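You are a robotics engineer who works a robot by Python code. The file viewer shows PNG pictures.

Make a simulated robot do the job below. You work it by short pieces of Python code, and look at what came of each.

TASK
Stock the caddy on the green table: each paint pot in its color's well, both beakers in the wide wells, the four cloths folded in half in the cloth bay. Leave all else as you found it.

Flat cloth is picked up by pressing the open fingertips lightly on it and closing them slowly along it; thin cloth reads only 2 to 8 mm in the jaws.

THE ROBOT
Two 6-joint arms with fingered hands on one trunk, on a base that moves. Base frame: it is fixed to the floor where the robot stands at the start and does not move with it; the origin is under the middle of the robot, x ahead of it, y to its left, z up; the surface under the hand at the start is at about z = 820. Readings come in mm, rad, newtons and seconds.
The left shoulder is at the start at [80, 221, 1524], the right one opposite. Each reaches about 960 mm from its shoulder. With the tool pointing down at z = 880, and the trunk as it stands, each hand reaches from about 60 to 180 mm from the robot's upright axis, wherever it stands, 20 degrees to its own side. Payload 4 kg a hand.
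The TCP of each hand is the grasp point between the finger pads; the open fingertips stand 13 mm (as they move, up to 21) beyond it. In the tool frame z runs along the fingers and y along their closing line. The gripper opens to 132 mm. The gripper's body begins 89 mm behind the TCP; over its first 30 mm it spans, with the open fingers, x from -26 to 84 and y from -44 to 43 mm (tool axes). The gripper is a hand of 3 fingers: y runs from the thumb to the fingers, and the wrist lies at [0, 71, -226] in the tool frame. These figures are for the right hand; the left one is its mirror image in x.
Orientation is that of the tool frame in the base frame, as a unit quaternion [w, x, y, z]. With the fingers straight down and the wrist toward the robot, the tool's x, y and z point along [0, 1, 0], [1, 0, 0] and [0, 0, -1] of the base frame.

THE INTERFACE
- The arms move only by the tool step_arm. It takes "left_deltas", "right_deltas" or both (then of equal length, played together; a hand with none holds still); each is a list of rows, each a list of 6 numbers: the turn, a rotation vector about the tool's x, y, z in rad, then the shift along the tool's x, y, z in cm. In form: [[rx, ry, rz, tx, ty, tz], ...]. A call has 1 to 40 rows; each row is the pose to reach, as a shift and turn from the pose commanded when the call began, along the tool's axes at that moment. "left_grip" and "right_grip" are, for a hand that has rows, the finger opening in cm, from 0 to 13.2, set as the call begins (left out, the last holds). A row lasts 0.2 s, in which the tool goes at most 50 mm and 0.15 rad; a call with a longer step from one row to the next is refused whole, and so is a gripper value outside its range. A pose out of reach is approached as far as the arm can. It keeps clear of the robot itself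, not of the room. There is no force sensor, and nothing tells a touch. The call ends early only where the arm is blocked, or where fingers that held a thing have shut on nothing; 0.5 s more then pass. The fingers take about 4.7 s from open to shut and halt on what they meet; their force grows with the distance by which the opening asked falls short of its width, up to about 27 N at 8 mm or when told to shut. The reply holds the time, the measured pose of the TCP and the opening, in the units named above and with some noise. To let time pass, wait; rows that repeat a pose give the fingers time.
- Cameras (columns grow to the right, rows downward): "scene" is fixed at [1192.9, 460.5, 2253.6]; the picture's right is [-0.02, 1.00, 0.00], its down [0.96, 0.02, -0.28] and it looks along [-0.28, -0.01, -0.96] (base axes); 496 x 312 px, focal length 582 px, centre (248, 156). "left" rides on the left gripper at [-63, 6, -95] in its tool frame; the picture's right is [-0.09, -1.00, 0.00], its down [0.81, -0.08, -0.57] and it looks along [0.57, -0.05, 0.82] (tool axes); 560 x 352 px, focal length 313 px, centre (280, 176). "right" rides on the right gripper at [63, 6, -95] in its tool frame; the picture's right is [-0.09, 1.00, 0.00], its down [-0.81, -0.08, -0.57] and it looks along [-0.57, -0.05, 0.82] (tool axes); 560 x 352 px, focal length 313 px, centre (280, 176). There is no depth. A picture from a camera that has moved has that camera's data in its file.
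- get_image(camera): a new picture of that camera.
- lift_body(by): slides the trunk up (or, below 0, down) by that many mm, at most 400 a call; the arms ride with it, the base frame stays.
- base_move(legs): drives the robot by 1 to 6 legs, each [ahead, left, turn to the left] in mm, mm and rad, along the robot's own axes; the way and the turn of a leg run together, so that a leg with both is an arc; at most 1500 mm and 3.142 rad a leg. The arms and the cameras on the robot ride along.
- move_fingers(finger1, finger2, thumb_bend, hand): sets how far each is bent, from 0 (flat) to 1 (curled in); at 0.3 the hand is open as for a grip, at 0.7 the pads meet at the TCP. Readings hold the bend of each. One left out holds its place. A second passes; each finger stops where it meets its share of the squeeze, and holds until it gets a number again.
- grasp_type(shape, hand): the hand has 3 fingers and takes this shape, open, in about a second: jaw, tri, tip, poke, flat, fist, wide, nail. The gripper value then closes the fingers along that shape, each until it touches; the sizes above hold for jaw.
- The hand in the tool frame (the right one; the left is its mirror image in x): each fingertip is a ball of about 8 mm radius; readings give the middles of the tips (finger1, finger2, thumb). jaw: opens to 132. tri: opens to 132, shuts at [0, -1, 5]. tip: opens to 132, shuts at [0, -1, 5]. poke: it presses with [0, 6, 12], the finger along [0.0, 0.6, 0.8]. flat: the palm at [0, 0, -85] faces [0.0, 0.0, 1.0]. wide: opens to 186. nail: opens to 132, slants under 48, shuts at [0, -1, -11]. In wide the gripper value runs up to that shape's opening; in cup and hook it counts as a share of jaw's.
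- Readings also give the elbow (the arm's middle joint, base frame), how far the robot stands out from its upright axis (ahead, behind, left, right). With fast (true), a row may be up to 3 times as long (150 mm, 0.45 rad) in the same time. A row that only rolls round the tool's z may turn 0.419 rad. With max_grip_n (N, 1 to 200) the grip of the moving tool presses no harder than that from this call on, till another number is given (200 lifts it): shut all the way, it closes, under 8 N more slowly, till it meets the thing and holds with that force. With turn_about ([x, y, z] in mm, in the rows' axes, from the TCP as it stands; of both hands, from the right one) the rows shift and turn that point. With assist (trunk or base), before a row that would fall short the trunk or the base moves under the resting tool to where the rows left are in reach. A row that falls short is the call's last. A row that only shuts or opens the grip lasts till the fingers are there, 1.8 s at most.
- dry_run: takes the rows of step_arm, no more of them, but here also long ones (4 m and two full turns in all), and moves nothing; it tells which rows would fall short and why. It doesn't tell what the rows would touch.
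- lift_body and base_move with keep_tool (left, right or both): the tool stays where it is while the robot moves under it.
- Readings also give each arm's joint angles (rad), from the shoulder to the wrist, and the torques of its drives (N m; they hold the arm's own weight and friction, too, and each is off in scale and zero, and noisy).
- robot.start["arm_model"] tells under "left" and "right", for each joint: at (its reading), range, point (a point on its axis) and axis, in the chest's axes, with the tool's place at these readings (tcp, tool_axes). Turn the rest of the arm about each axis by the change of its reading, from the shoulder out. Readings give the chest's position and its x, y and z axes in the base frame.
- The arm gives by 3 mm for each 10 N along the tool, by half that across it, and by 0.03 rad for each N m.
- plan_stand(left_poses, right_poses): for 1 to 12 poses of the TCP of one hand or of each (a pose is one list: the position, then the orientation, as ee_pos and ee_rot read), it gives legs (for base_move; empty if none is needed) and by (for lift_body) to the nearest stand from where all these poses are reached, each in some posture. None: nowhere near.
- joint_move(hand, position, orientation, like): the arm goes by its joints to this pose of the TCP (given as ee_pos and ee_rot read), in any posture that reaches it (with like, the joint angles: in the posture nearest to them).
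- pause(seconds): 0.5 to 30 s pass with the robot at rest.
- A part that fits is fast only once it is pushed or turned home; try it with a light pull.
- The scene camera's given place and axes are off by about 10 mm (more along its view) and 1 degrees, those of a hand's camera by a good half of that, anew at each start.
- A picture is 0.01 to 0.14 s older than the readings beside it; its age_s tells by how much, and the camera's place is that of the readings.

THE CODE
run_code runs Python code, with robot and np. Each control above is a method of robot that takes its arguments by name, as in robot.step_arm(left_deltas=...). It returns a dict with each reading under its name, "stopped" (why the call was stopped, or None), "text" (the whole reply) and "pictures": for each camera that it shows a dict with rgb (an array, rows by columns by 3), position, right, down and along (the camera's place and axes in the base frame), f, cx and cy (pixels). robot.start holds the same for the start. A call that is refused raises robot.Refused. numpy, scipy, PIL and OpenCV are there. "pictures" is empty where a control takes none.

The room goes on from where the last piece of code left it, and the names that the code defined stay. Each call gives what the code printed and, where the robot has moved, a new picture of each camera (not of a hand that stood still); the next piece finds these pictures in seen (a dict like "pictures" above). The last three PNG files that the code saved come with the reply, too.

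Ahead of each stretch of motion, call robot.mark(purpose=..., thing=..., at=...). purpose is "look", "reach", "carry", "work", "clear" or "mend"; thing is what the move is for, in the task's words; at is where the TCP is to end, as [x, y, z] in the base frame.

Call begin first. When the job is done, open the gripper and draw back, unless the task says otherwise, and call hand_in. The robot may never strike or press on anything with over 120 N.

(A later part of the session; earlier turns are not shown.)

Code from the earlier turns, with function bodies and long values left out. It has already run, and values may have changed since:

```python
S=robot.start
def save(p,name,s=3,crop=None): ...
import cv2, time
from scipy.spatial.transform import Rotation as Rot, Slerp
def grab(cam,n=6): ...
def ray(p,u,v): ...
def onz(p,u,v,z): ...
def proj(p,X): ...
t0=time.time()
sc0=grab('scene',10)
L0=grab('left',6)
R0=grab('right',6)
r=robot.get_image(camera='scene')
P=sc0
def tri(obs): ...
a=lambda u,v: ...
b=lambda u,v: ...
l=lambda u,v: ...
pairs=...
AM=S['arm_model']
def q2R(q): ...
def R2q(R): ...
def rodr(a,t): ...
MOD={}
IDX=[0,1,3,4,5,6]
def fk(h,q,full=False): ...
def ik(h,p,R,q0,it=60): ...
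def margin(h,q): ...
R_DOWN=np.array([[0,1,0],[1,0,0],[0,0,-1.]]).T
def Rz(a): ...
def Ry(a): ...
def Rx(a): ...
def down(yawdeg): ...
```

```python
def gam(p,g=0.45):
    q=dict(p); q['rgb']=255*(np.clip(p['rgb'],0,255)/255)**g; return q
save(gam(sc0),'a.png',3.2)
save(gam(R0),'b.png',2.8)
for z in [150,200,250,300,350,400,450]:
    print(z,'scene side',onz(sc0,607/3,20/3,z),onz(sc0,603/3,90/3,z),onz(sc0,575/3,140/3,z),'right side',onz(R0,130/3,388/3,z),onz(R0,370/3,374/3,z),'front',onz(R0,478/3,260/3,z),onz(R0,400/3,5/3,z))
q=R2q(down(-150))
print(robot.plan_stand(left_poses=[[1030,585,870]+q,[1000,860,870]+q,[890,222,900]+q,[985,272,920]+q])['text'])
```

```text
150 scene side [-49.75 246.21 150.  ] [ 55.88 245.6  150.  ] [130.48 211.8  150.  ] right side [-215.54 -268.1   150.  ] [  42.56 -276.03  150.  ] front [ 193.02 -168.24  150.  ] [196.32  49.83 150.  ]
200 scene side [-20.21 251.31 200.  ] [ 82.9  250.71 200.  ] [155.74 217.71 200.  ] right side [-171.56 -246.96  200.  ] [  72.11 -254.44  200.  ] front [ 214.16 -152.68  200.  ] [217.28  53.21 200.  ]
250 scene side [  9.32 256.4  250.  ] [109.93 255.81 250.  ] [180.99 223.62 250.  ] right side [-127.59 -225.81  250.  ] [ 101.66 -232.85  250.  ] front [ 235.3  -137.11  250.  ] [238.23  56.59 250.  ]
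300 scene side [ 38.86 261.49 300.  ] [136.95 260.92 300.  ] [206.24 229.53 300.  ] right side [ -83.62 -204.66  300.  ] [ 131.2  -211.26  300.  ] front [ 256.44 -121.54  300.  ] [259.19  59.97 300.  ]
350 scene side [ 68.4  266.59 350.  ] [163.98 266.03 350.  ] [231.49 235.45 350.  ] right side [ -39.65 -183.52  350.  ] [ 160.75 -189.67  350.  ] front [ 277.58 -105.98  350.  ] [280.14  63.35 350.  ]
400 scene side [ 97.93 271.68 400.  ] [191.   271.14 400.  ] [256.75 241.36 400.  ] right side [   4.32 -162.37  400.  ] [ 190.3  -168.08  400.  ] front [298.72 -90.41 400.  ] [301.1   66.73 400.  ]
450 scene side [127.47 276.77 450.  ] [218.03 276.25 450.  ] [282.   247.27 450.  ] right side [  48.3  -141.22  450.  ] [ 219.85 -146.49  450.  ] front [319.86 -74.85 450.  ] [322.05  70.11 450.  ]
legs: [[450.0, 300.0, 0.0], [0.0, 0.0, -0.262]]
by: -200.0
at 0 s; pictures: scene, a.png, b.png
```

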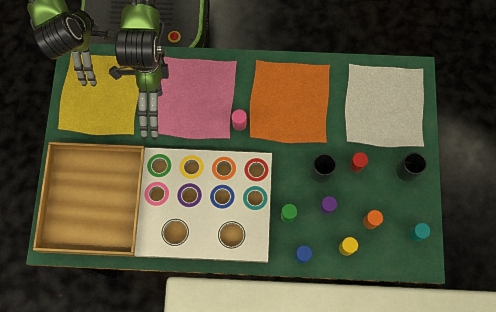

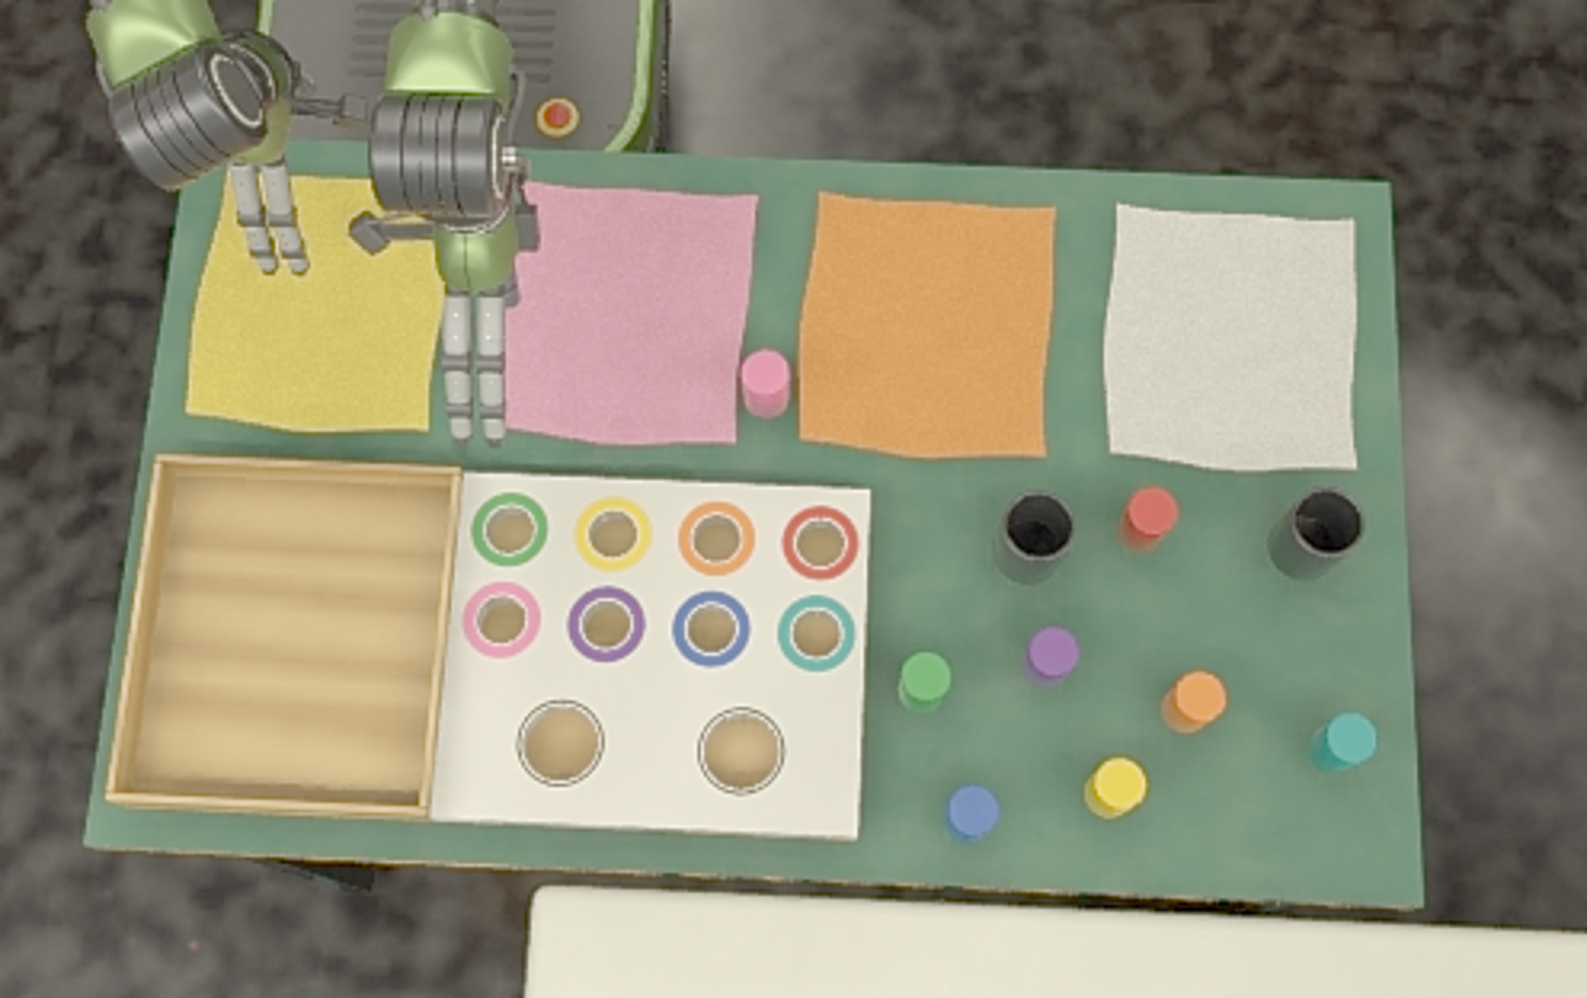

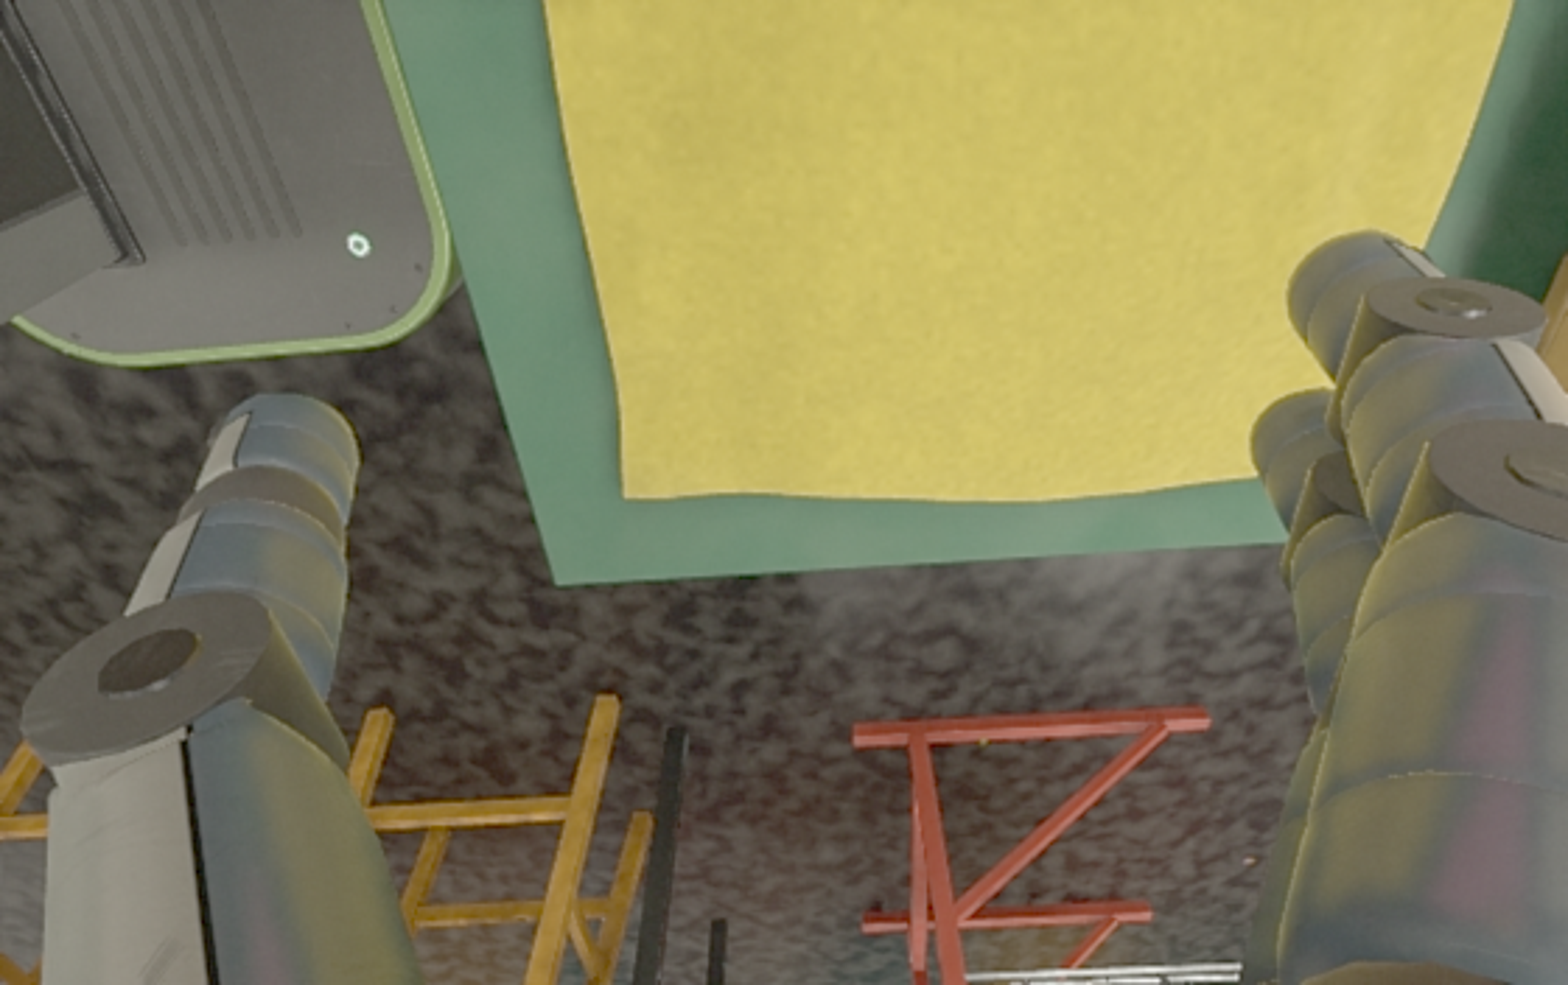

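```python
r=robot.get_image(camera='left'); print(r.keys())
for i in range(4):
    r=robot.get_image(camera='left'); p=r['pictures']['left']; print(p['position'],np.round(p['along'],4).tolist(),r.get('left_ee_pos'))
for n,(u,v) in dict(red=b(842,717),teal=b(1215,1143),B1=b(628,745),B2=b(1172,738)).items():
    print(n,onz(sc0,u,v,885 if n[0]!='B' else 900))
for n,(u,v) in dict(c1=a(174,616),c2=a(745,638),c3=a(80,1258),c4=a(682,1283)).items(): print(n,onz(sc0,u,v,870))
T=dict(pink=(690,427),green=(932,550),blue=(1030,585),yellow=(1008,693),purple=(910,647),orange=(941,756),red=(803,728),teal=(975,868),B1=(815,640),B2=(815,860),
 wg=(818,223),wy=(820,306),wr=(823,470),wp=(890,222),wt=(895,468),W1=(984,273),W2=(987,411))
for dx,dy,zc in [(230,350,1300),(250,350,1320)]:
    print(dx,dy,zc)
    for n,(x,y) in T.items():
        out=[]
        for z in [872,975]:
            sh=np.array([dx+80,dy+221]); ang=np.degrees(np.arctan2(y-sh[1],x-sh[0]))
            q,e=ik('left',np.array([x-dx-5,y-dy,z-zc]),down(ang-155),[0,.8,0,.9,0,-1.5,2.5])
            q2,e2=ik('left',np.array([x-dx-5,y-dy,z-zc]),down(ang-155),[0,.8,0,.9,0,-1.5,-2.5])
            if e2<e: q,e=q2,e2
            el=fk('left',q,True)[2][2]+[dx+5,dy,zc]
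            out.append(f"{q[IDX]} e={e:.3f} m={margin('left',q):.2f} el={el.round()}")
        print(n,' | '.join(out))
```

```text
dict_keys(['stopped', 'text', 'taken', 'pictures'])
[ 688.3  158.  1079.5] [0.3459, 0.5715, -0.7441] None
[ 688.3  158.  1079.5] [0.3459, 0.5715, -0.7441] None
[ 688.3  158.  1079.5] [0.3459, 0.5715, -0.7441] None
[ 688.3  158.  1079.5] [0.3459, 0.5715, -0.7441] None
red [796.02 726.11 885.  ]
teal [967.14 867.4  885.  ]
B1 [814.06 636.83 900.  ]
B2 [806.12 855.64 900.  ]
c1 [765.77 -45.37 870.  ]
c2 [769.89 192.46 870.  ]
c3 [1031.33  -50.91  870.  ]
c4 [1035.67  187.04  870.  ]
230 350 1300
pink [-0.45  0.02  2.18 -0.32 -1.57 -2.73] e=0.000 m=0.28 el=[350. 551. 926.] | [-0.45  0.21  2.32 -0.34 -1.88 -2.84] e=0.000 m=0.12 el=[415. 520. 942.]
green [-0.09  0.55  1.41 -0.31 -1.34 -2.68] e=0.000 m=0.32 el=[ 538.  550. 1001.] | [-0.09  0.66  1.54 -0.31 -1.57 -2.75] e=0.000 m=0.25 el=[ 570.  548. 1029.]
blue [-0.02  0.88  0.82 -0.34 -1.09 -2.6 ] e=0.000 m=0.40 el=[ 623.  562. 1091.] | [-0.02  0.94  1.01 -0.31 -1.32 -2.68] e=0.000 m=0.32 el=[ 635.  562. 1110.]
yellow [ 0.13  0.83  0.92 -0.33 -1.13 -2.61] e=0.000 m=0.39 el=[ 609.  608. 1075.] | [ 0.13  0.9   1.09 -0.31 -1.36 -2.69] e=0.000 m=0.31 el=[ 624.  610. 1097.]
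purple [ 0.07  0.5   1.49 -0.31 -1.37 -2.69] e=0.000 m=0.31 el=[524. 585. 991.] | [ 0.07  0.62  1.61 -0.31 -1.6  -2.76] e=0.000 m=0.24 el=[ 559.  588. 1019.]
orange [ 0.24  0.65  1.24 -0.32 -1.27 -2.66] e=0.000 m=0.34 el=[ 561.  630. 1026.] | [ 0.24  0.75  1.37 -0.31 -1.49 -2.73] e=0.000 m=0.27 el=[ 586.  636. 1053.]
red [ 0.24  0.29  1.83 -0.31 -1.49 -2.72] e=0.000 m=0.28 el=[449. 604. 952.] | [ 0.24  0.43  1.95 -0.32 -1.74 -2.8 ] e=0.000 m=0.20 el=[497. 617. 977.]
teal [ 0.38  0.92  0.74 -0.35 -1.05 -2.58] e=0.000 m=0.42 el=[ 609.  688. 1104.] | [ 0.38  0.97  0.95 -0.31 -1.29 -2.67] e=0.000 m=0.33 el=[ 617.  691. 1120.]
B1 [ 0.07  0.27  1.86 -0.31 -1.5  -2.72] e=0.000 m=0.28 el=[446. 580. 949.] | [ 0.07  0.42  1.98 -0.32 -1.76 -2.81] e=0.000 m=0.20 el=[497. 583. 974.]
B2 [ 0.46  0.44  1.59 -0.31 -1.4  -2.7 ] e=0.000 m=0.30 el=[485. 657. 979.] | [ 0.46  0.57  1.71 -0.31 -1.64 -2.77] e=0.000 m=0.23 el=[ 520.  675. 1006.]
wg [-0.65  0.53  1.45 -0.31 -1.35 -2.68] e=0.000 m=0.32 el=[487. 435. 997.] | [-0.65  0.64  1.57 -0.3  -1.58 -2.76] e=0.000 m=0.25 el=[ 514.  414. 1024.]
wy [-0.54  0.42  1.62 -0.31 -1.42 -2.7 ] e=0.000 m=0.30 el=[473. 473. 975.] | [-0.54  0.55  1.74 -0.31 -1.66 -2.78] e=0.000 m=0.23 el=[ 508.  453. 1002.]
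wr [-0.26  0.3   1.81 -0.31 -1.48 -2.72] e=0.000 m=0.29 el=[452. 533. 954.] | [-0.26  0.44  1.93 -0.32 -1.74 -2.8 ] e=0.000 m=0.20 el=[500. 520. 979.]
wp [-0.59  0.71  1.13 -0.32 -1.22 -2.64] e=0.000 m=0.36 el=[ 537.  418. 1041.] | [-0.59  0.8   1.28 -0.3  -1.45 -2.72] e=0.000 m=0.28 el=[ 556.  406. 1067.]
wt [-0.23  0.47  1.54 -0.31 -1.39 -2.69] e=0.000 m=0.31 el=[510. 524. 985.] | [-0.23  0.6   1.66 -0.31 -1.62 -2.77] e=0.000 m=0.23 el=[ 546.  515. 1012.]
W1 [-0.46  0.96  0.66 -0.35 -1.01 -2.57] e=0.000 m=0.43 el=[ 605.  424. 1118.] | [-0.46  1.    0.88 -0.31 -1.26 -2.66] e=0.000 m=0.34 el=[ 611.  421. 1131.]
W2 [-0.28  0.77  1.01 -0.33 -1.17 -2.63] e=0.000 m=0.37 el=[ 589.  490. 1060.] | [-0.28  0.85  1.17 -0.31 -1.4  -2.7 ] e=0.000 m=0.30 el=[ 606.  486. 1084.]
250 350 1320
pink [-0.47 -0.06  2.2  -0.33 -1.52 -2.7 ] e=0.000 m=0.30 el=[345. 563. 944.] | [-0.47  0.12  2.36 -0.34 -1.84 -2.82] e=0.000 m=0.17 el=[406. 532. 953.]
green [-0.09  0.48  1.47 -0.32 -1.33 -2.67] e=0.000 m=0.33 el=[ 536.  552. 1006.] | [-0.09  0.59  1.61 -0.31 -1.56 -2.75] e=0.000 m=0.25 el=[ 569.  549. 1030.]
blue [-0.03  0.79  0.93 -0.34 -1.11 -2.6 ] e=0.000 m=0.40 el=[ 623.  562. 1084.] | [-0.03  0.85  1.12 -0.31 -1.34 -2.69] e=0.000 m=0.31 el=[ 637.  562. 1102.]
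yellow [ 0.13  0.74  1.01 -0.33 -1.14 -2.62] e=0.000 m=0.39 el=[ 610.  607. 1072.] | [ 0.13  0.81  1.19 -0.31 -1.37 -2.7 ] e=0.000 m=0.30 el=[ 627.  609. 1092.]
purple [ 0.08  0.43  1.54 -0.32 -1.35 -2.68] e=0.000 m=0.32 el=[522. 584. 997.] | [ 0.08  0.55  1.68 -0.31 -1.59 -2.76] e=0.000 m=0.24 el=[ 558.  587. 1021.]
orange [ 0.24  0.58  1.3  -0.32 -1.26 -2.66] e=0.000 m=0.35 el=[ 561.  627. 1029.] | [ 0.24  0.68  1.45 -0.31 -1.49 -2.73] e=0.000 m=0.27 el=[ 587.  634. 1053.]
red [ 0.25  0.22  1.86 -0.32 -1.46 -2.71] e=0.000 m=0.30 el=[445. 600. 963.] | [ 0.25  0.36  2.   -0.32 -1.72 -2.79] e=0.000 m=0.21 el=[493. 612. 984.]
teal [ 0.39  0.83  0.85 -0.35 -1.07 -2.59] e=0.000 m=0.41 el=[ 611.  684. 1097.] | [ 0.39  0.88  1.05 -0.31 -1.31 -2.68] e=0.000 m=0.32 el=[ 621.  688. 1113.]
B1 [ 0.07  0.2   1.89 -0.32 -1.46 -2.71] e=0.000 m=0.30 el=[441. 578. 961.] | [ 0.07  0.34  2.03 -0.32 -1.73 -2.8 ] e=0.000 m=0.21 el=[492. 582. 981.]
B2 [ 0.48  0.38  1.62 -0.32 -1.38 -2.69] e=0.000 m=0.31 el=[486. 651. 987.] | [ 0.48  0.5   1.76 -0.31 -1.63 -2.77] e=0.000 m=0.23 el=[ 521.  669. 1011.]
wg [-0.67  0.47  1.48 -0.31 -1.33 -2.67] e=0.000 m=0.33 el=[ 490.  443. 1004.] | [-0.67  0.58  1.62 -0.31 -1.57 -2.75] e=0.000 m=0.25 el=[ 516.  422. 1028.]
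wy [-0.55  0.36  1.66 -0.31 -1.39 -2.69] e=0.000 m=0.31 el=[474. 481. 984.] | [-0.55  0.48  1.79 -0.31 -1.64 -2.77] e=0.000 m=0.23 el=[ 508.  460. 1007.]
wr [-0.27  0.23  1.85 -0.32 -1.45 -2.7 ] e=0.000 m=0.30 el=[448. 538. 964.] | [-0.27  0.37  1.99 -0.32 -1.72 -2.79] e=0.000 m=0.21 el=[496. 525. 985.]
wp [-0.61  0.64  1.19 -0.32 -1.22 -2.64] e=0.000 m=0.36 el=[ 540.  424. 1044.] | [-0.61  0.73  1.35 -0.3  -1.45 -2.72] e=0.000 m=0.28 el=[ 559.  411. 1067.]
wt [-0.24  0.41  1.59 -0.31 -1.37 -2.68] e=0.000 m=0.32 el=[508. 527. 992.] | [-0.24  0.52  1.72 -0.31 -1.61 -2.76] e=0.000 m=0.24 el=[ 545.  518. 1015.]
W1 [-0.47  0.87  0.78 -0.35 -1.04 -2.58] e=0.000 m=0.42 el=[ 607.  429. 1108.] | [-0.47  0.91  1.   -0.31 -1.29 -2.67] e=0.000 m=0.33 el=[ 615.  425. 1122.]
W2 [-0.29  0.7   1.09 -0.33 -1.18 -2.63] e=0.000 m=0.37 el=[ 590.  494. 1059.] | [-0.29  0.78  1.26 -0.31 -1.41 -2.71] e=0.000 m=0.30 el=[ 608.  488. 1080.]
at 0 s; pictures: none, as the robot has not moved
```

```python
ST={k:v for k,v in S.items() if k!='pictures'}
CMD={h:[np.array(S[h+'_ee_pos'],float),q2R(S[h+'_ee_rot'])] for h in ['left','right']}
LOG=[]
def meas(h): return np.array(ST[h+'_ee_pos'],float),q2R(ST[h+'_ee_rot'])
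def upd(r):
    for k,v in r.items():
        if k!='pictures': ST[k]=v
    LOG.append({k:v for k,v in r.items() if k!='pictures'})
    if r.get('stopped'): print('STOPPED:',r['stopped'])
    return r
def chest(): return np.array(ST['chest position'],float),np.array(ST['chest axes'],float).T
def torows(h,poses):
    p0,R0_=CMD[h]
    return [list(map(float,np.r_[Rot.from_matrix(R0_.T@R).as_rotvec(),R0_.T@(p-p0)/10])) for p,R in poses]
def show(hs=('left','right')):
    for h in hs:
        p,R=meas(h); e=Rot.from_matrix(R@CMD[h][1].T).as_rotvec()
        print(h,'pos',p,'err',p-CMD[h][0],'roterr(mrad)',(e*1000).round(),'open',ST[h+'_opening'],'q',np.array(ST[h+'_joint angles'])[IDX])
    print('t',ST['time_s'],'base',ST['robot x, y, heading'],'chest',ST['chest position'])
def run(left=None,right=None,lg=None,rg=None,dry=False,**kw):
    n=max(len(left or []),len(right or [])); assert n<=40,n
    args={}
    for h,ps,g in (('left',left,lg),('right',right,rg)):
        if ps:
            ps=list(ps)+[ps[-1]]*(n-len(ps)); args[h+'_deltas']=torows(h,ps)
            if g is not None and not dry: args[h+'_grip']=g/10
    if dry:
        r=robot.dry_run(**args); print(r['text']); return r
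    r=upd(robot.step_arm(**args,**kw))
    for h,ps in (('left',left),('right',right)):
        if ps:
            CMD[h]=[np.array(ps[-1][0],float),ps[-1][1]]
            if r.get('stopped') or np.linalg.norm(meas(h)[0]-CMD[h][0])>8: print('!! off',h,meas(h)[0]-CMD[h][0],r['text'])
    return r
def smooth(n):
    t=np.arange(1,n+1)/n; return 0.5*(t+ (1-np.cos(np.pi*t))/2) if n>3 else t
def jpath(h,q1,n,end=None):
    # joint-space path from the present joints, as TCP poses; ends blended on to the commanded start pose / the wanted end pose
    c,C=chest(); q0=np.array(ST[h+'_joint angles'],float)
    f=lambda q:(C@fk(h,q)[0]+c,C@fk(h,q)[1])
    pa,Ra=f(q0); pb,Rb=f(q1)
    d0=CMD[h][0]-pa; r0=Rot.from_matrix(CMD[h][1]@Ra.T).as_rotvec()
    d1=np.zeros(3) if end is None else end[0]-pb; r1=np.zeros(3) if end is None else Rot.from_matrix(end[1]@Rb.T).as_rotvec()
    out=[]
    for s in smooth(n):
        p,R=f(q0+(np.array(q1)-q0)*s)
        out.append((p+d0*(1-s)+d1*s,Rot.from_rotvec(r0*(1-s)+r1*s).as_matrix()@R))
    return out
def steps(h,ps):
    ps=[tuple(CMD[h])]+ps
    return max(np.linalg.norm(b_[0]-a_[0]) for a_,b_ in zip(ps,ps[1:])),max(np.linalg.norm(Rot.from_matrix(a_[1].T@b_[1]).as_rotvec()) for a_,b_ in zip(ps,ps[1:]))
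def ikw(h,p,R,q0=None):
    c,C=chest(); return ik(h,C.T@(np.array(p,float)-c),C.T@R,ST[h+'_joint angles'] if q0 is None else q0)
qL2,e=ikw('left',[702,200,1215],down(-160),[0,.6,0,1.5,-.3,-1.6,-2.7]); print(qL2,e)
qL1=(np.array(ST['left_joint angles'])+qL2)/2
qR1,e=ikw('right',[410,-290,1000],down(95),[.2,.2,0,1.5,.6,-1.6,2.]); print(qR1,e)
qR2=np.array([0.42,0.35,0,2.0,0.3,-1.7,2.7]); print(fk('right',qR2)[0]+chest()[0],fk('right',qR2)[1])
pl=jpath('left',qL1,20); pr=jpath('right',qR1,20)
print(steps('left',pl),steps('right',pr))
for x,y in zip(pl[1::3],pr[1::3]): print(x[0],x[1][:,2],y[0],y[1][:,2])
run(pl,pr,dry=True)
```

```text
[-0.08  0.68  0.    1.56 -0.27 -1.59 -2.81] 9.505949527242511e-07
[ 0.08  0.05  0.    1.94 -0.71 -1.79  3.  ] 1.372105542211278
[ 549.87 -403.73 1174.58] [[ 0.13 -0.99  0.01]
 [-0.99 -0.14 -0.07]
 [ 0.07 -0.   -1.  ]]
(np.float64(10.984172211005175), np.float64(0.09416255679059897)) (np.float64(38.44013821423497), np.float64(0.23305957068901823))
[ 734.3   213.95 1001.34] [ 0.5  -0.05 -0.86] [581.9    4.5  947.36] [ 0.06 -0.14 -0.99]
[ 744.83  197.42 1020.16] [ 0.53 -0.16 -0.84] [601.03 -88.04 954.68] [ 0.12 -0.43 -0.9 ]
[ 752.44  177.45 1044.32] [ 0.52 -0.29 -0.8 ] [ 589.29 -196.26  982.51] [ 0.02 -0.7  -0.71]
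[ 753.9   158.61 1069.76] [ 0.48 -0.4  -0.78] [ 537.81 -286.24 1019.73] [-0.24 -0.8  -0.54]
[ 749.81  144.95 1092.2 ] [ 0.41 -0.49 -0.77] [ 470.93 -339.9  1048.26] [-0.49 -0.7  -0.52]
[ 743.52  137.62 1109.08] [ 0.34 -0.52 -0.78] [ 417.96 -366.68 1064.57] [-0.6  -0.53 -0.6 ]
[ 738.27  134.9  1119.69] [ 0.28 -0.54 -0.8 ] [ 387.32 -380.83 1074.26] [-0.59 -0.42 -0.69]
right hand would fall short: row 17 (row 17: joint 5 at its end (1 is at the shoulder); short by 15.0 mm and 5.027 rad; another posture of the arm reaches the last pose; with assist the robot looks for a place from which the rows are in reach)
left fingertips at the last pose, as now bent (base frame): [[726.0, 68.0, 1155.0], [749.0, 72.0, 1161.0], [739.0, 194.0, 1076.0]]
right fingertips at the last pose, as now bent (base frame): [[321.0, -356.0, 1105.0], [326.0, -338.0, 1091.0], [441.0, -421.0, 1044.0]]
at 0 s; pictures: scene
```

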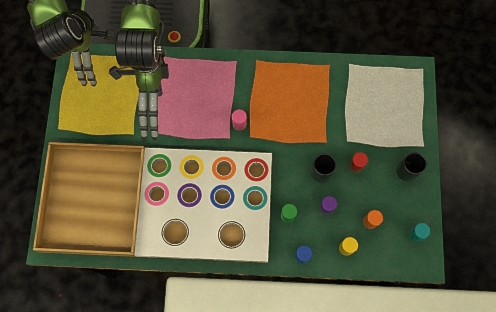

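```python
qR1,e=ikw('right',[410,-290,1000],down(95),[.2,.2,0,1.5,-.6,-1.6,-2.]); print(qR1,e)
qR2=np.array([0.42,0.35,0,2.0,-0.3,-1.7,-2.7]); print(fk('right',qR2)[0]+chest()[0],fk('right',qR2)[1])
pr=jpath('right',qR1,20)
print(steps('left',pl),steps('right',pr))
for x,y in zip(pl[1::3],pr[1::3]): print(x[0],x[1][:,2],y[0],y[1][:,2])
run(pl,pr,dry=True)
```

```text
[-0.   -0.13  0.    2.04 -0.71 -1.78 -1.86] 0.0001815761887253614
[ 530.54 -447.17 1174.47] [[-0.83 -0.56  0.06]
 [-0.56  0.83  0.04]
 [-0.07 -0.   -1.  ]]
(np.float64(10.984172211005175), np.float64(0.09416255679059897)) (np.float64(30.244757423095656), np.float64(0.11819251525958002))
[ 734.3   213.95 1001.34] [ 0.5  -0.05 -0.86] [577.46  32.48 941.77] [ 0.07  0.05 -1.  ]
[ 744.83  197.42 1020.16] [ 0.53 -0.16 -0.84] [593.56  -1.98 930.77] [ 0.17  0.16 -0.97]
[ 752.44  177.45 1044.32] [ 0.52 -0.29 -0.8 ] [592.39 -53.27 928.04] [ 0.24  0.25 -0.94]
[ 753.9   158.61 1069.76] [ 0.48 -0.4  -0.78] [ 563.75 -118.22  935.52] [ 0.23  0.28 -0.93]
[ 749.81  144.95 1092.2 ] [ 0.41 -0.49 -0.77] [ 512.79 -187.77  952.55] [ 0.16  0.22 -0.96]
[ 743.52  137.62 1109.08] [ 0.34 -0.52 -0.78] [ 455.69 -248.65  976.63] [ 0.08  0.11 -0.99]
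[ 738.27  134.9  1119.69] [ 0.28 -0.54 -0.8 ] [ 409.97 -289.99 1000.01] [ 0. -0. -1.]
every row is in reach
left fingertips at the last pose, as now bent (base frame): [[726.0, 68.0, 1155.0], [749.0, 72.0, 1161.0], [739.0, 194.0, 1076.0]]
right fingertips at the last pose, as now bent (base frame): [[389.0, -218.0, 996.0], [413.0, -216.0, 996.0], [414.0, -366.0, 996.0]]
at 0 s; pictures: scene
```

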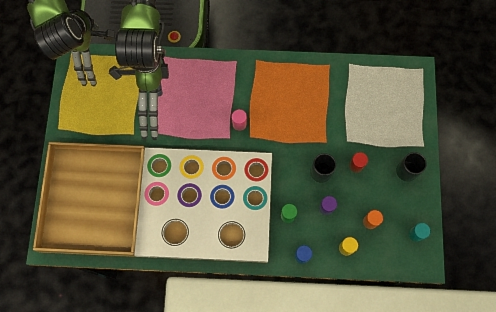

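```python
VIEWS=[]
def view(h,name,n=4):
    p=grab(h,n); p['name']=name; p['hand']=h
    if h!='scene': p['tool']=meas(h); p['base']=np.array(ST['robot x, y, heading']); p['q']=np.array(ST[h+'_joint angles'])
    VIEWS.append(p); return p
L0.update(name='L0',hand='left',tool=meas('left'),base=np.array(ST['robot x, y, heading'])); R0.update(name='R0',hand='right',tool=meas('right'),base=np.array(ST['robot x, y, heading'])); VIEWS+= [L0,R0]
robot.mark(purpose='reach',thing='green paint pot',at=[932,550,990])
r=run(pl,pr); show()
L1=view('left','L1'); R1=view('right','R1')
save(gam(R1),'a.png',2.8); save(L1,'b.png',2.5)
```

```text
left pos [ 736.2  134.5 1120.9] err [-2.07 -0.4   1.21] roterr(mrad) [1. 6. 2.] open 132.0 q [-0.04  0.65  1.3  -0.14 -1.73 -1.41]
right pos [ 407.1 -291.1 1000.3] err [-2.87 -1.11  0.29] roterr(mrad) [ 8. -4. -3.] open 132.0 q [ 0.   -0.15  2.06 -0.7  -1.77 -1.86]
t 5.7 base [1.0, 1.5, -0.0] chest [3.7, -0.1, 1523.8]
at 6 s; pictures: scene, right, left, a.png, b.png
```

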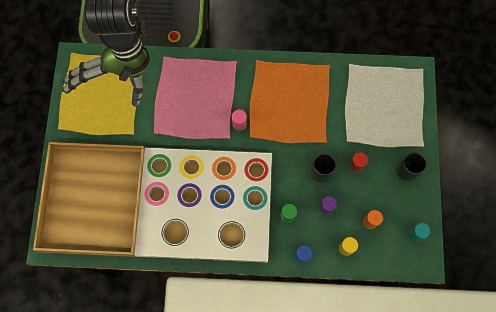

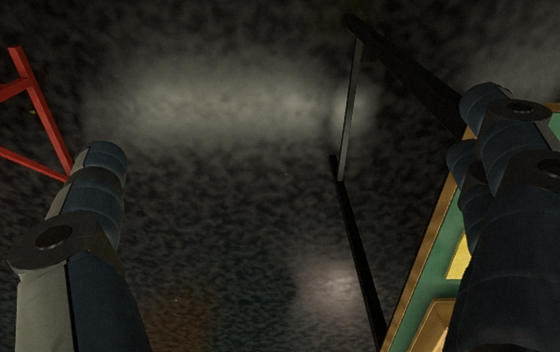

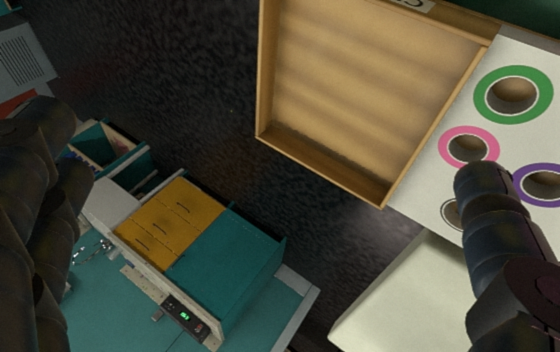

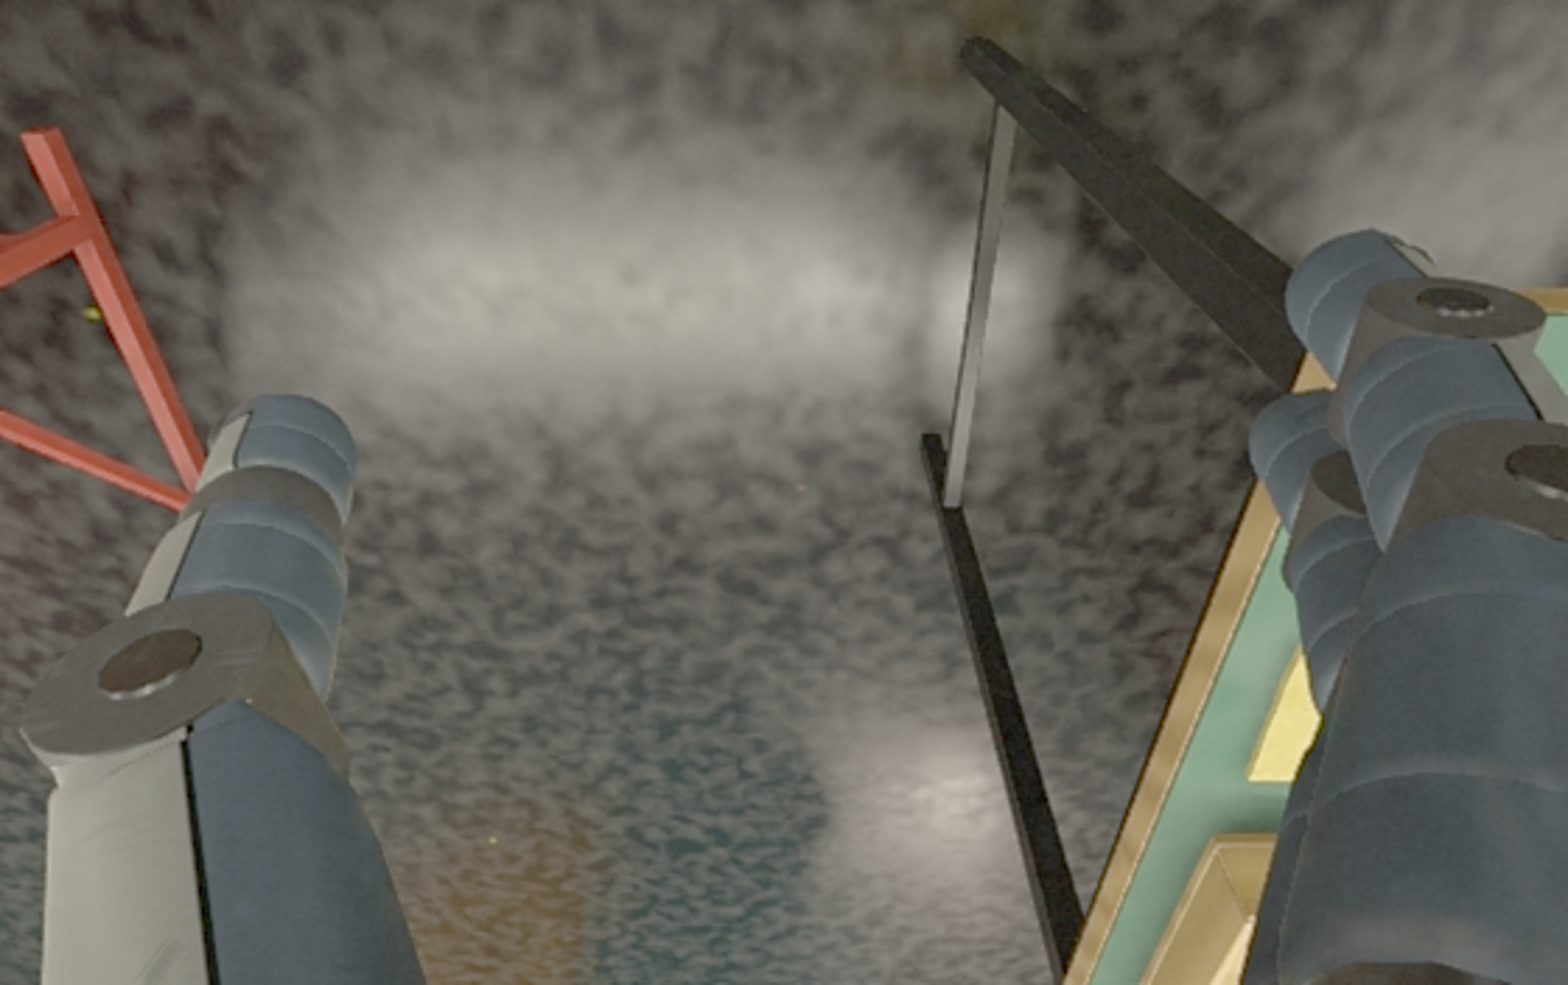

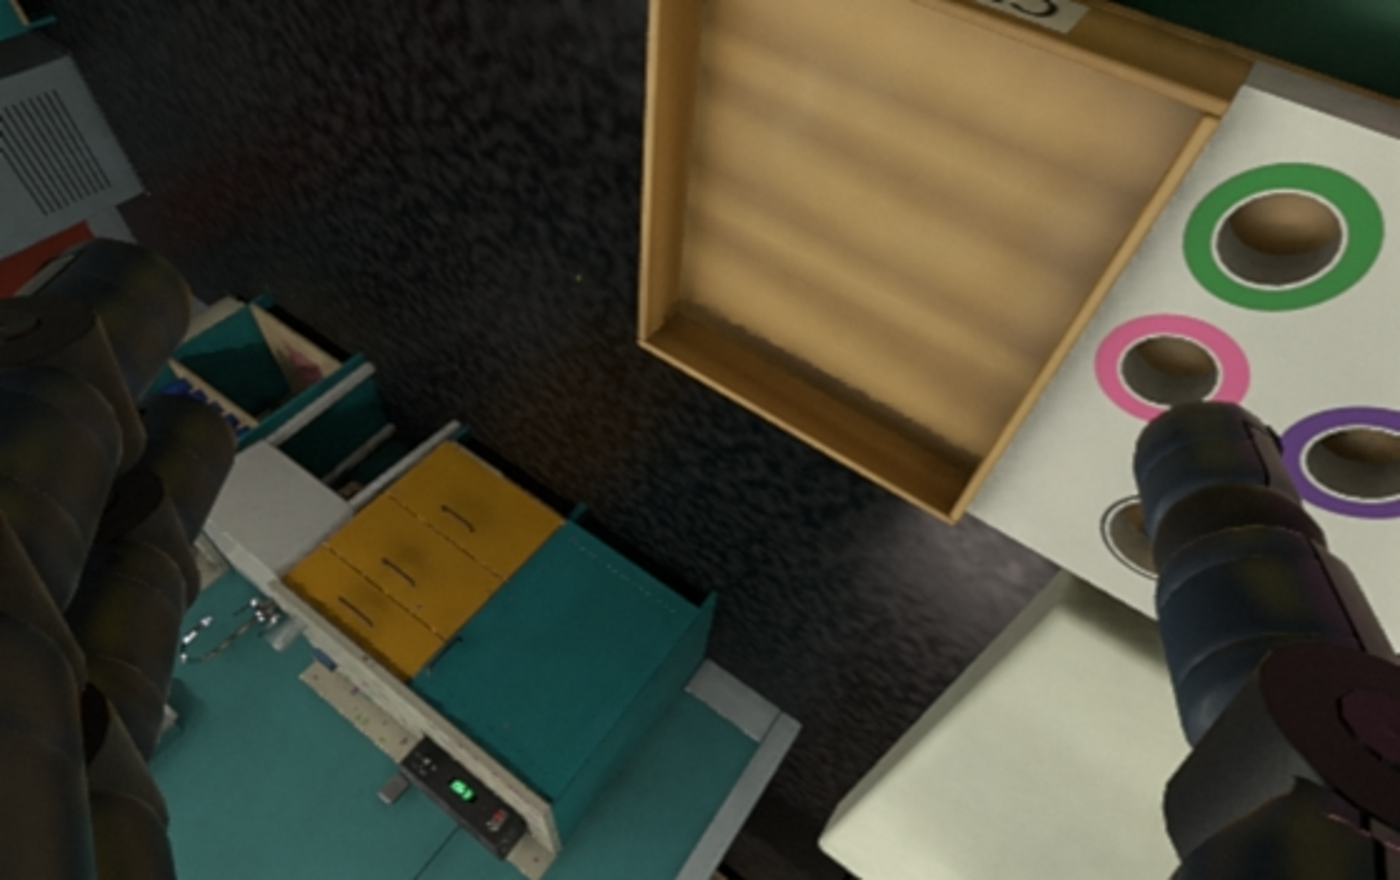

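```python
print('leg',onz(R1,975/2.8,45/2.8,0),onz(R1,932/2.8,436/2.8,0))
sc1=grab('scene',10)
pl=jpath('left',qL2,16,end=(np.array([702,200,1215.]),down(-160))); pr=jpath('right',qR2,16)
print(steps('left',pl),steps('right',pr))
r=run(pl,pr); show()
L2=view('left','L2'); R2=view('right','R2')
save(L2,'b.png',2.5); save(sc1,'a.png',6,(20,0,260,200))
```

```text
leg [505.02 -70.65  -0.  ] [1021.15  -73.55    0.  ]
(np.float64(10.392933493057308), np.float64(0.11505854208617577)) (np.float64(22.18579482310072), np.float64(0.04302443562371151))
left pos [ 700.7  199.1 1216.5] err [-1.3 -0.9  1.5] roterr(mrad) [ 2. -1. -1.] open 132.0 q [-0.08  0.67  1.59 -0.27 -1.61 -2.81]
right pos [ 525.  -450.7 1172.5] err [-3.   -2.26 -0.67] roterr(mrad) [ 1. -1. -6.] open 132.0 q [ 0.43  0.34  2.02 -0.29 -1.71 -2.71]
t 9.5 base [1.0, 1.5, -0.0] chest [4.7, -0.9, 1523.8]
at 9 s; pictures: scene, right, left, b.png, a.png
```

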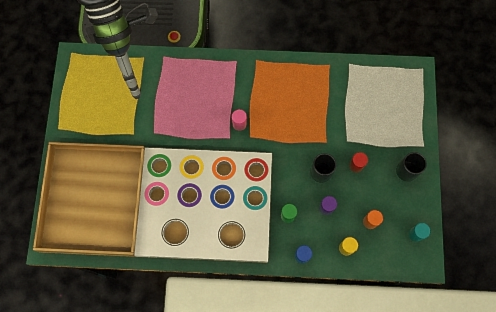

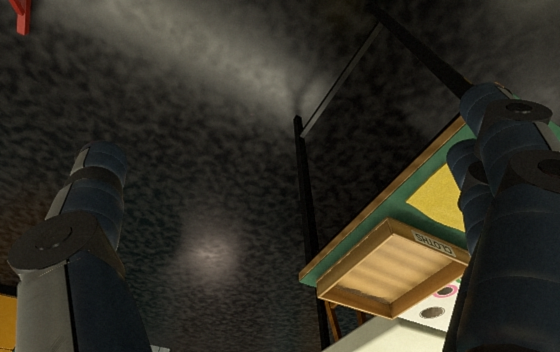

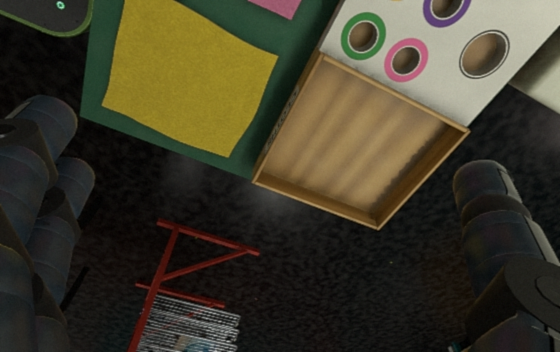

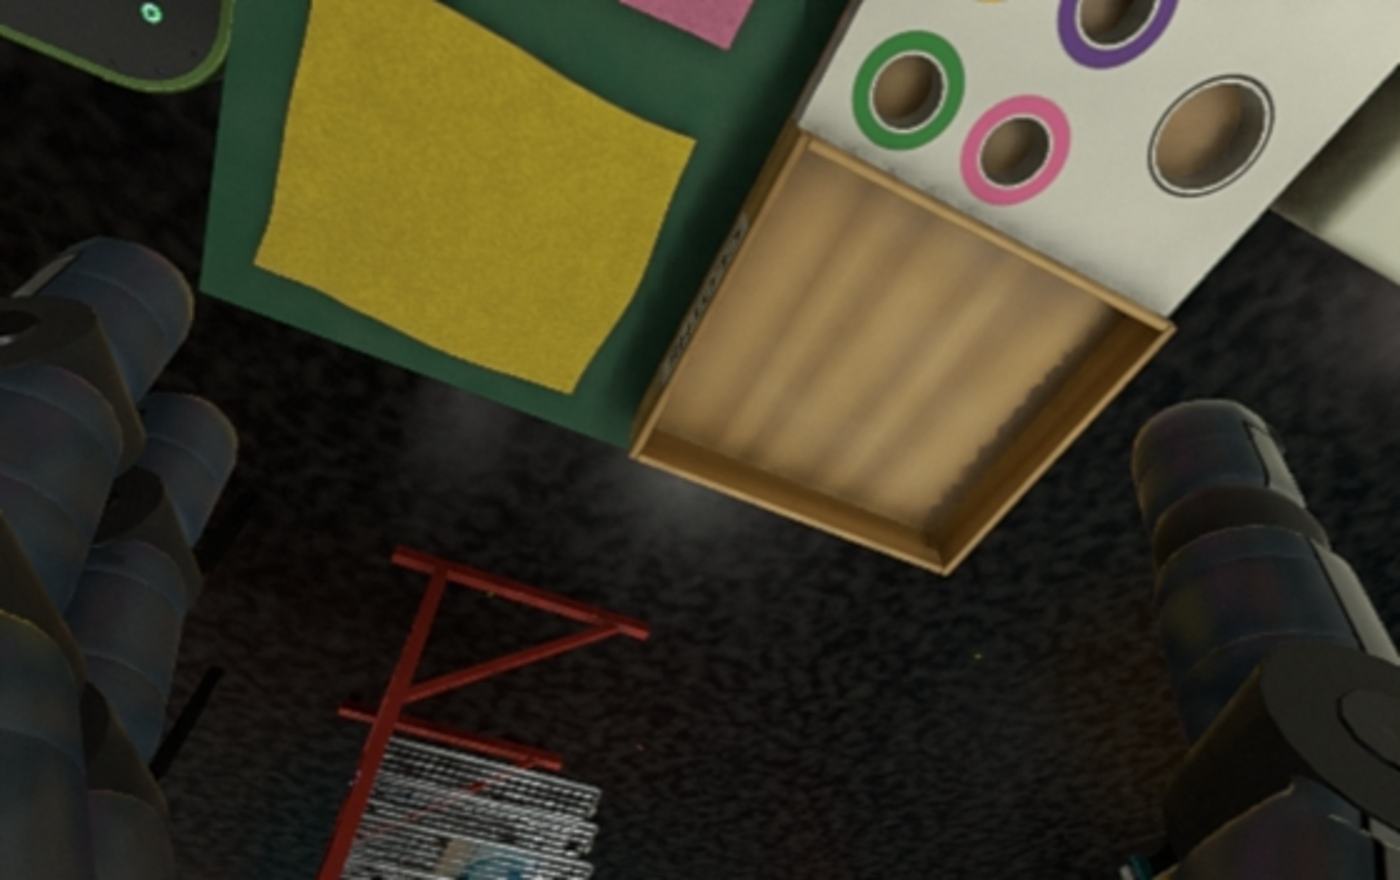

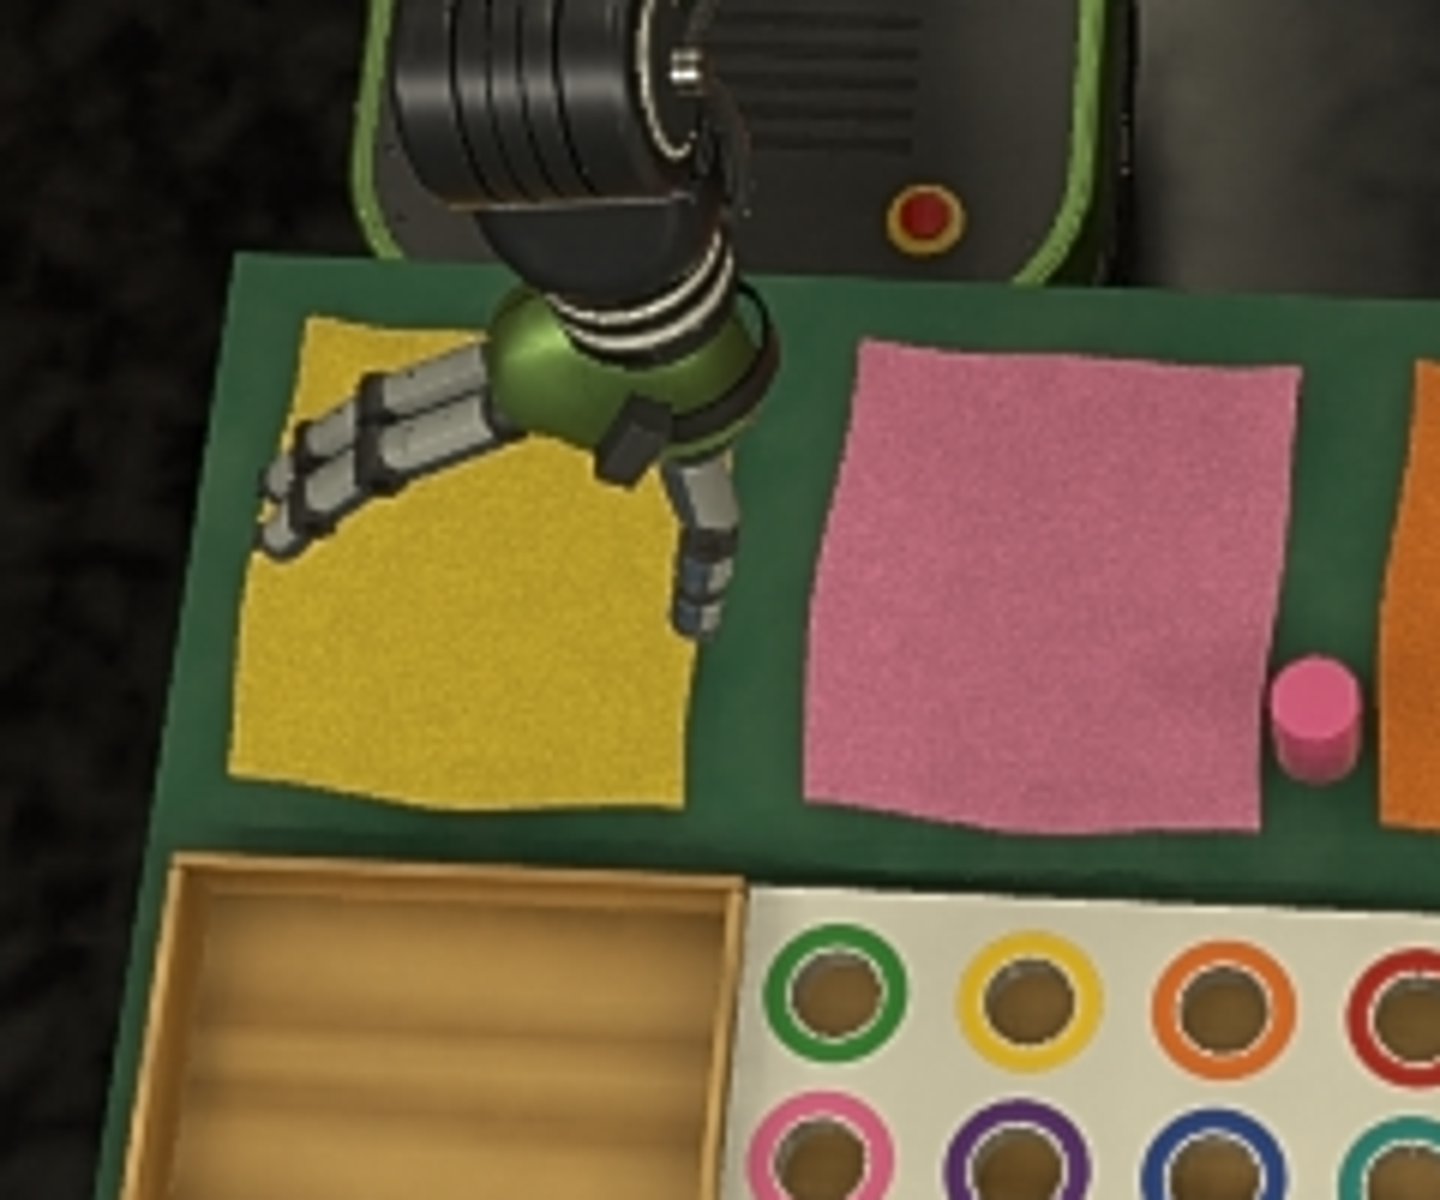

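```python
sc2=grab('scene',10)
def ride(r,b0,z0):
    b1=np.array(ST['robot x, y, heading'],float)
    # heading from the chest axes (finer)
    for h in CMD:
        Rr=Rz(HEAD()-b0[2])
        p=Rr@(CMD[h][0]-[b0[0],b0[1],0])+[b1[0],b1[1],ST['chest position'][2]-z0]
        CMD[h]=[p,Rr@CMD[h][1]]
def HEAD():
    C=np.array(ST['chest axes']); return np.arctan2(C[0][1],C[0][0])
def base(legs,**kw):
    b0=np.array(ST['robot x, y, heading'],float); b0[2]=HEAD(); z0=ST['chest position'][2]
    r=upd(robot.base_move(legs=legs,**kw)); ride(r,b0,z0); return r
def lift(by,**kw):
    b0=np.array(ST['robot x, y, heading'],float); b0[2]=HEAD(); z0=ST['chest position'][2]
    r=upd(robot.lift_body(by=by,**kw)); ride(r,b0,z0); return r
r=base([[230,350,0]]); print(r['text']); show()
L3=view('left','L3'); R3=view('right','R3')
save(L3,'a.png',2.8); save(gam(R3),'b.png',2)
```

```text
time_s: 12.9
left_ee_pos: [926.9, 552.7, 1216.9]
left_ee_rot: [-0.001, 0.821, -0.571, -0.001]
left_opening: 132.0
left_shape: jaw
left_bend: [0.3, 0.3, 0.3]
left_fingertips: [[-12.0, 73.9, 5.4], [11.9, 73.1, 5.5], [-0.2, -74.9, 3.9]]
left_joint angles: [-0.082, 0.675, 0.0, 1.588, -0.272, -1.607, -2.813]
left_joint torques: [0.74, 21.84, 0.66, 7.53, -0.44, 0.77, -0.15]
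left_elbow: [570.0, 551.0, 1255.0]
right_ee_pos: [755.4, -98.0, 1172.9]
right_ee_rot: [0.036, -0.293, 0.955, 0.012]
right_opening: 132.0
right_shape: jaw
right_bend: [0.3, 0.3, 0.3]
right_fingertips: [[12.2, 74.3, 4.5], [-11.5, 74.1, 5.1], [0.3, -75.4, 3.9]]
right_joint angles: [0.435, 0.339, 0.0, 2.025, -0.291, -1.709, -2.705]
right_joint torques: [-1.81, 11.6, 1.44, 7.5, -0.12, 0.91, 0.02]
right_elbow: [455.0, 63.0, 1183.0]
trunk travel left (down, up): [-776.0, 64.0]
robot x, y, heading: [226.9, 350.3, 0.004]
stands out: [780.0, 290.0, 300.0, 530.0]
chest position: [232.3, 348.5, 1523.8]
chest axes: [[1.0, 0.0061, -0.0027], [-0.0061, 1.0, 0.001], [0.0027, -0.001, 1.0]]
left pos [ 926.9  552.7 1216.9] err [ 0.22 -0.37  1.9 ] roterr(mrad) [3. 0. 0.] open 132.0 q [-0.08  0.68  1.59 -0.27 -1.61 -2.81]
right pos [ 755.4  -98.  1172.9] err [-1.24 -1.58 -0.27] roterr(mrad) [ 3. -3. -6.] open 132.0 q [ 0.43  0.34  2.02 -0.29 -1.71 -2.71]
t 12.9 base [226.9, 350.3, 0.004] chest [232.3, 348.5, 1523.8]
at 13 s; pictures: scene, right, left, a.png, b.png
```

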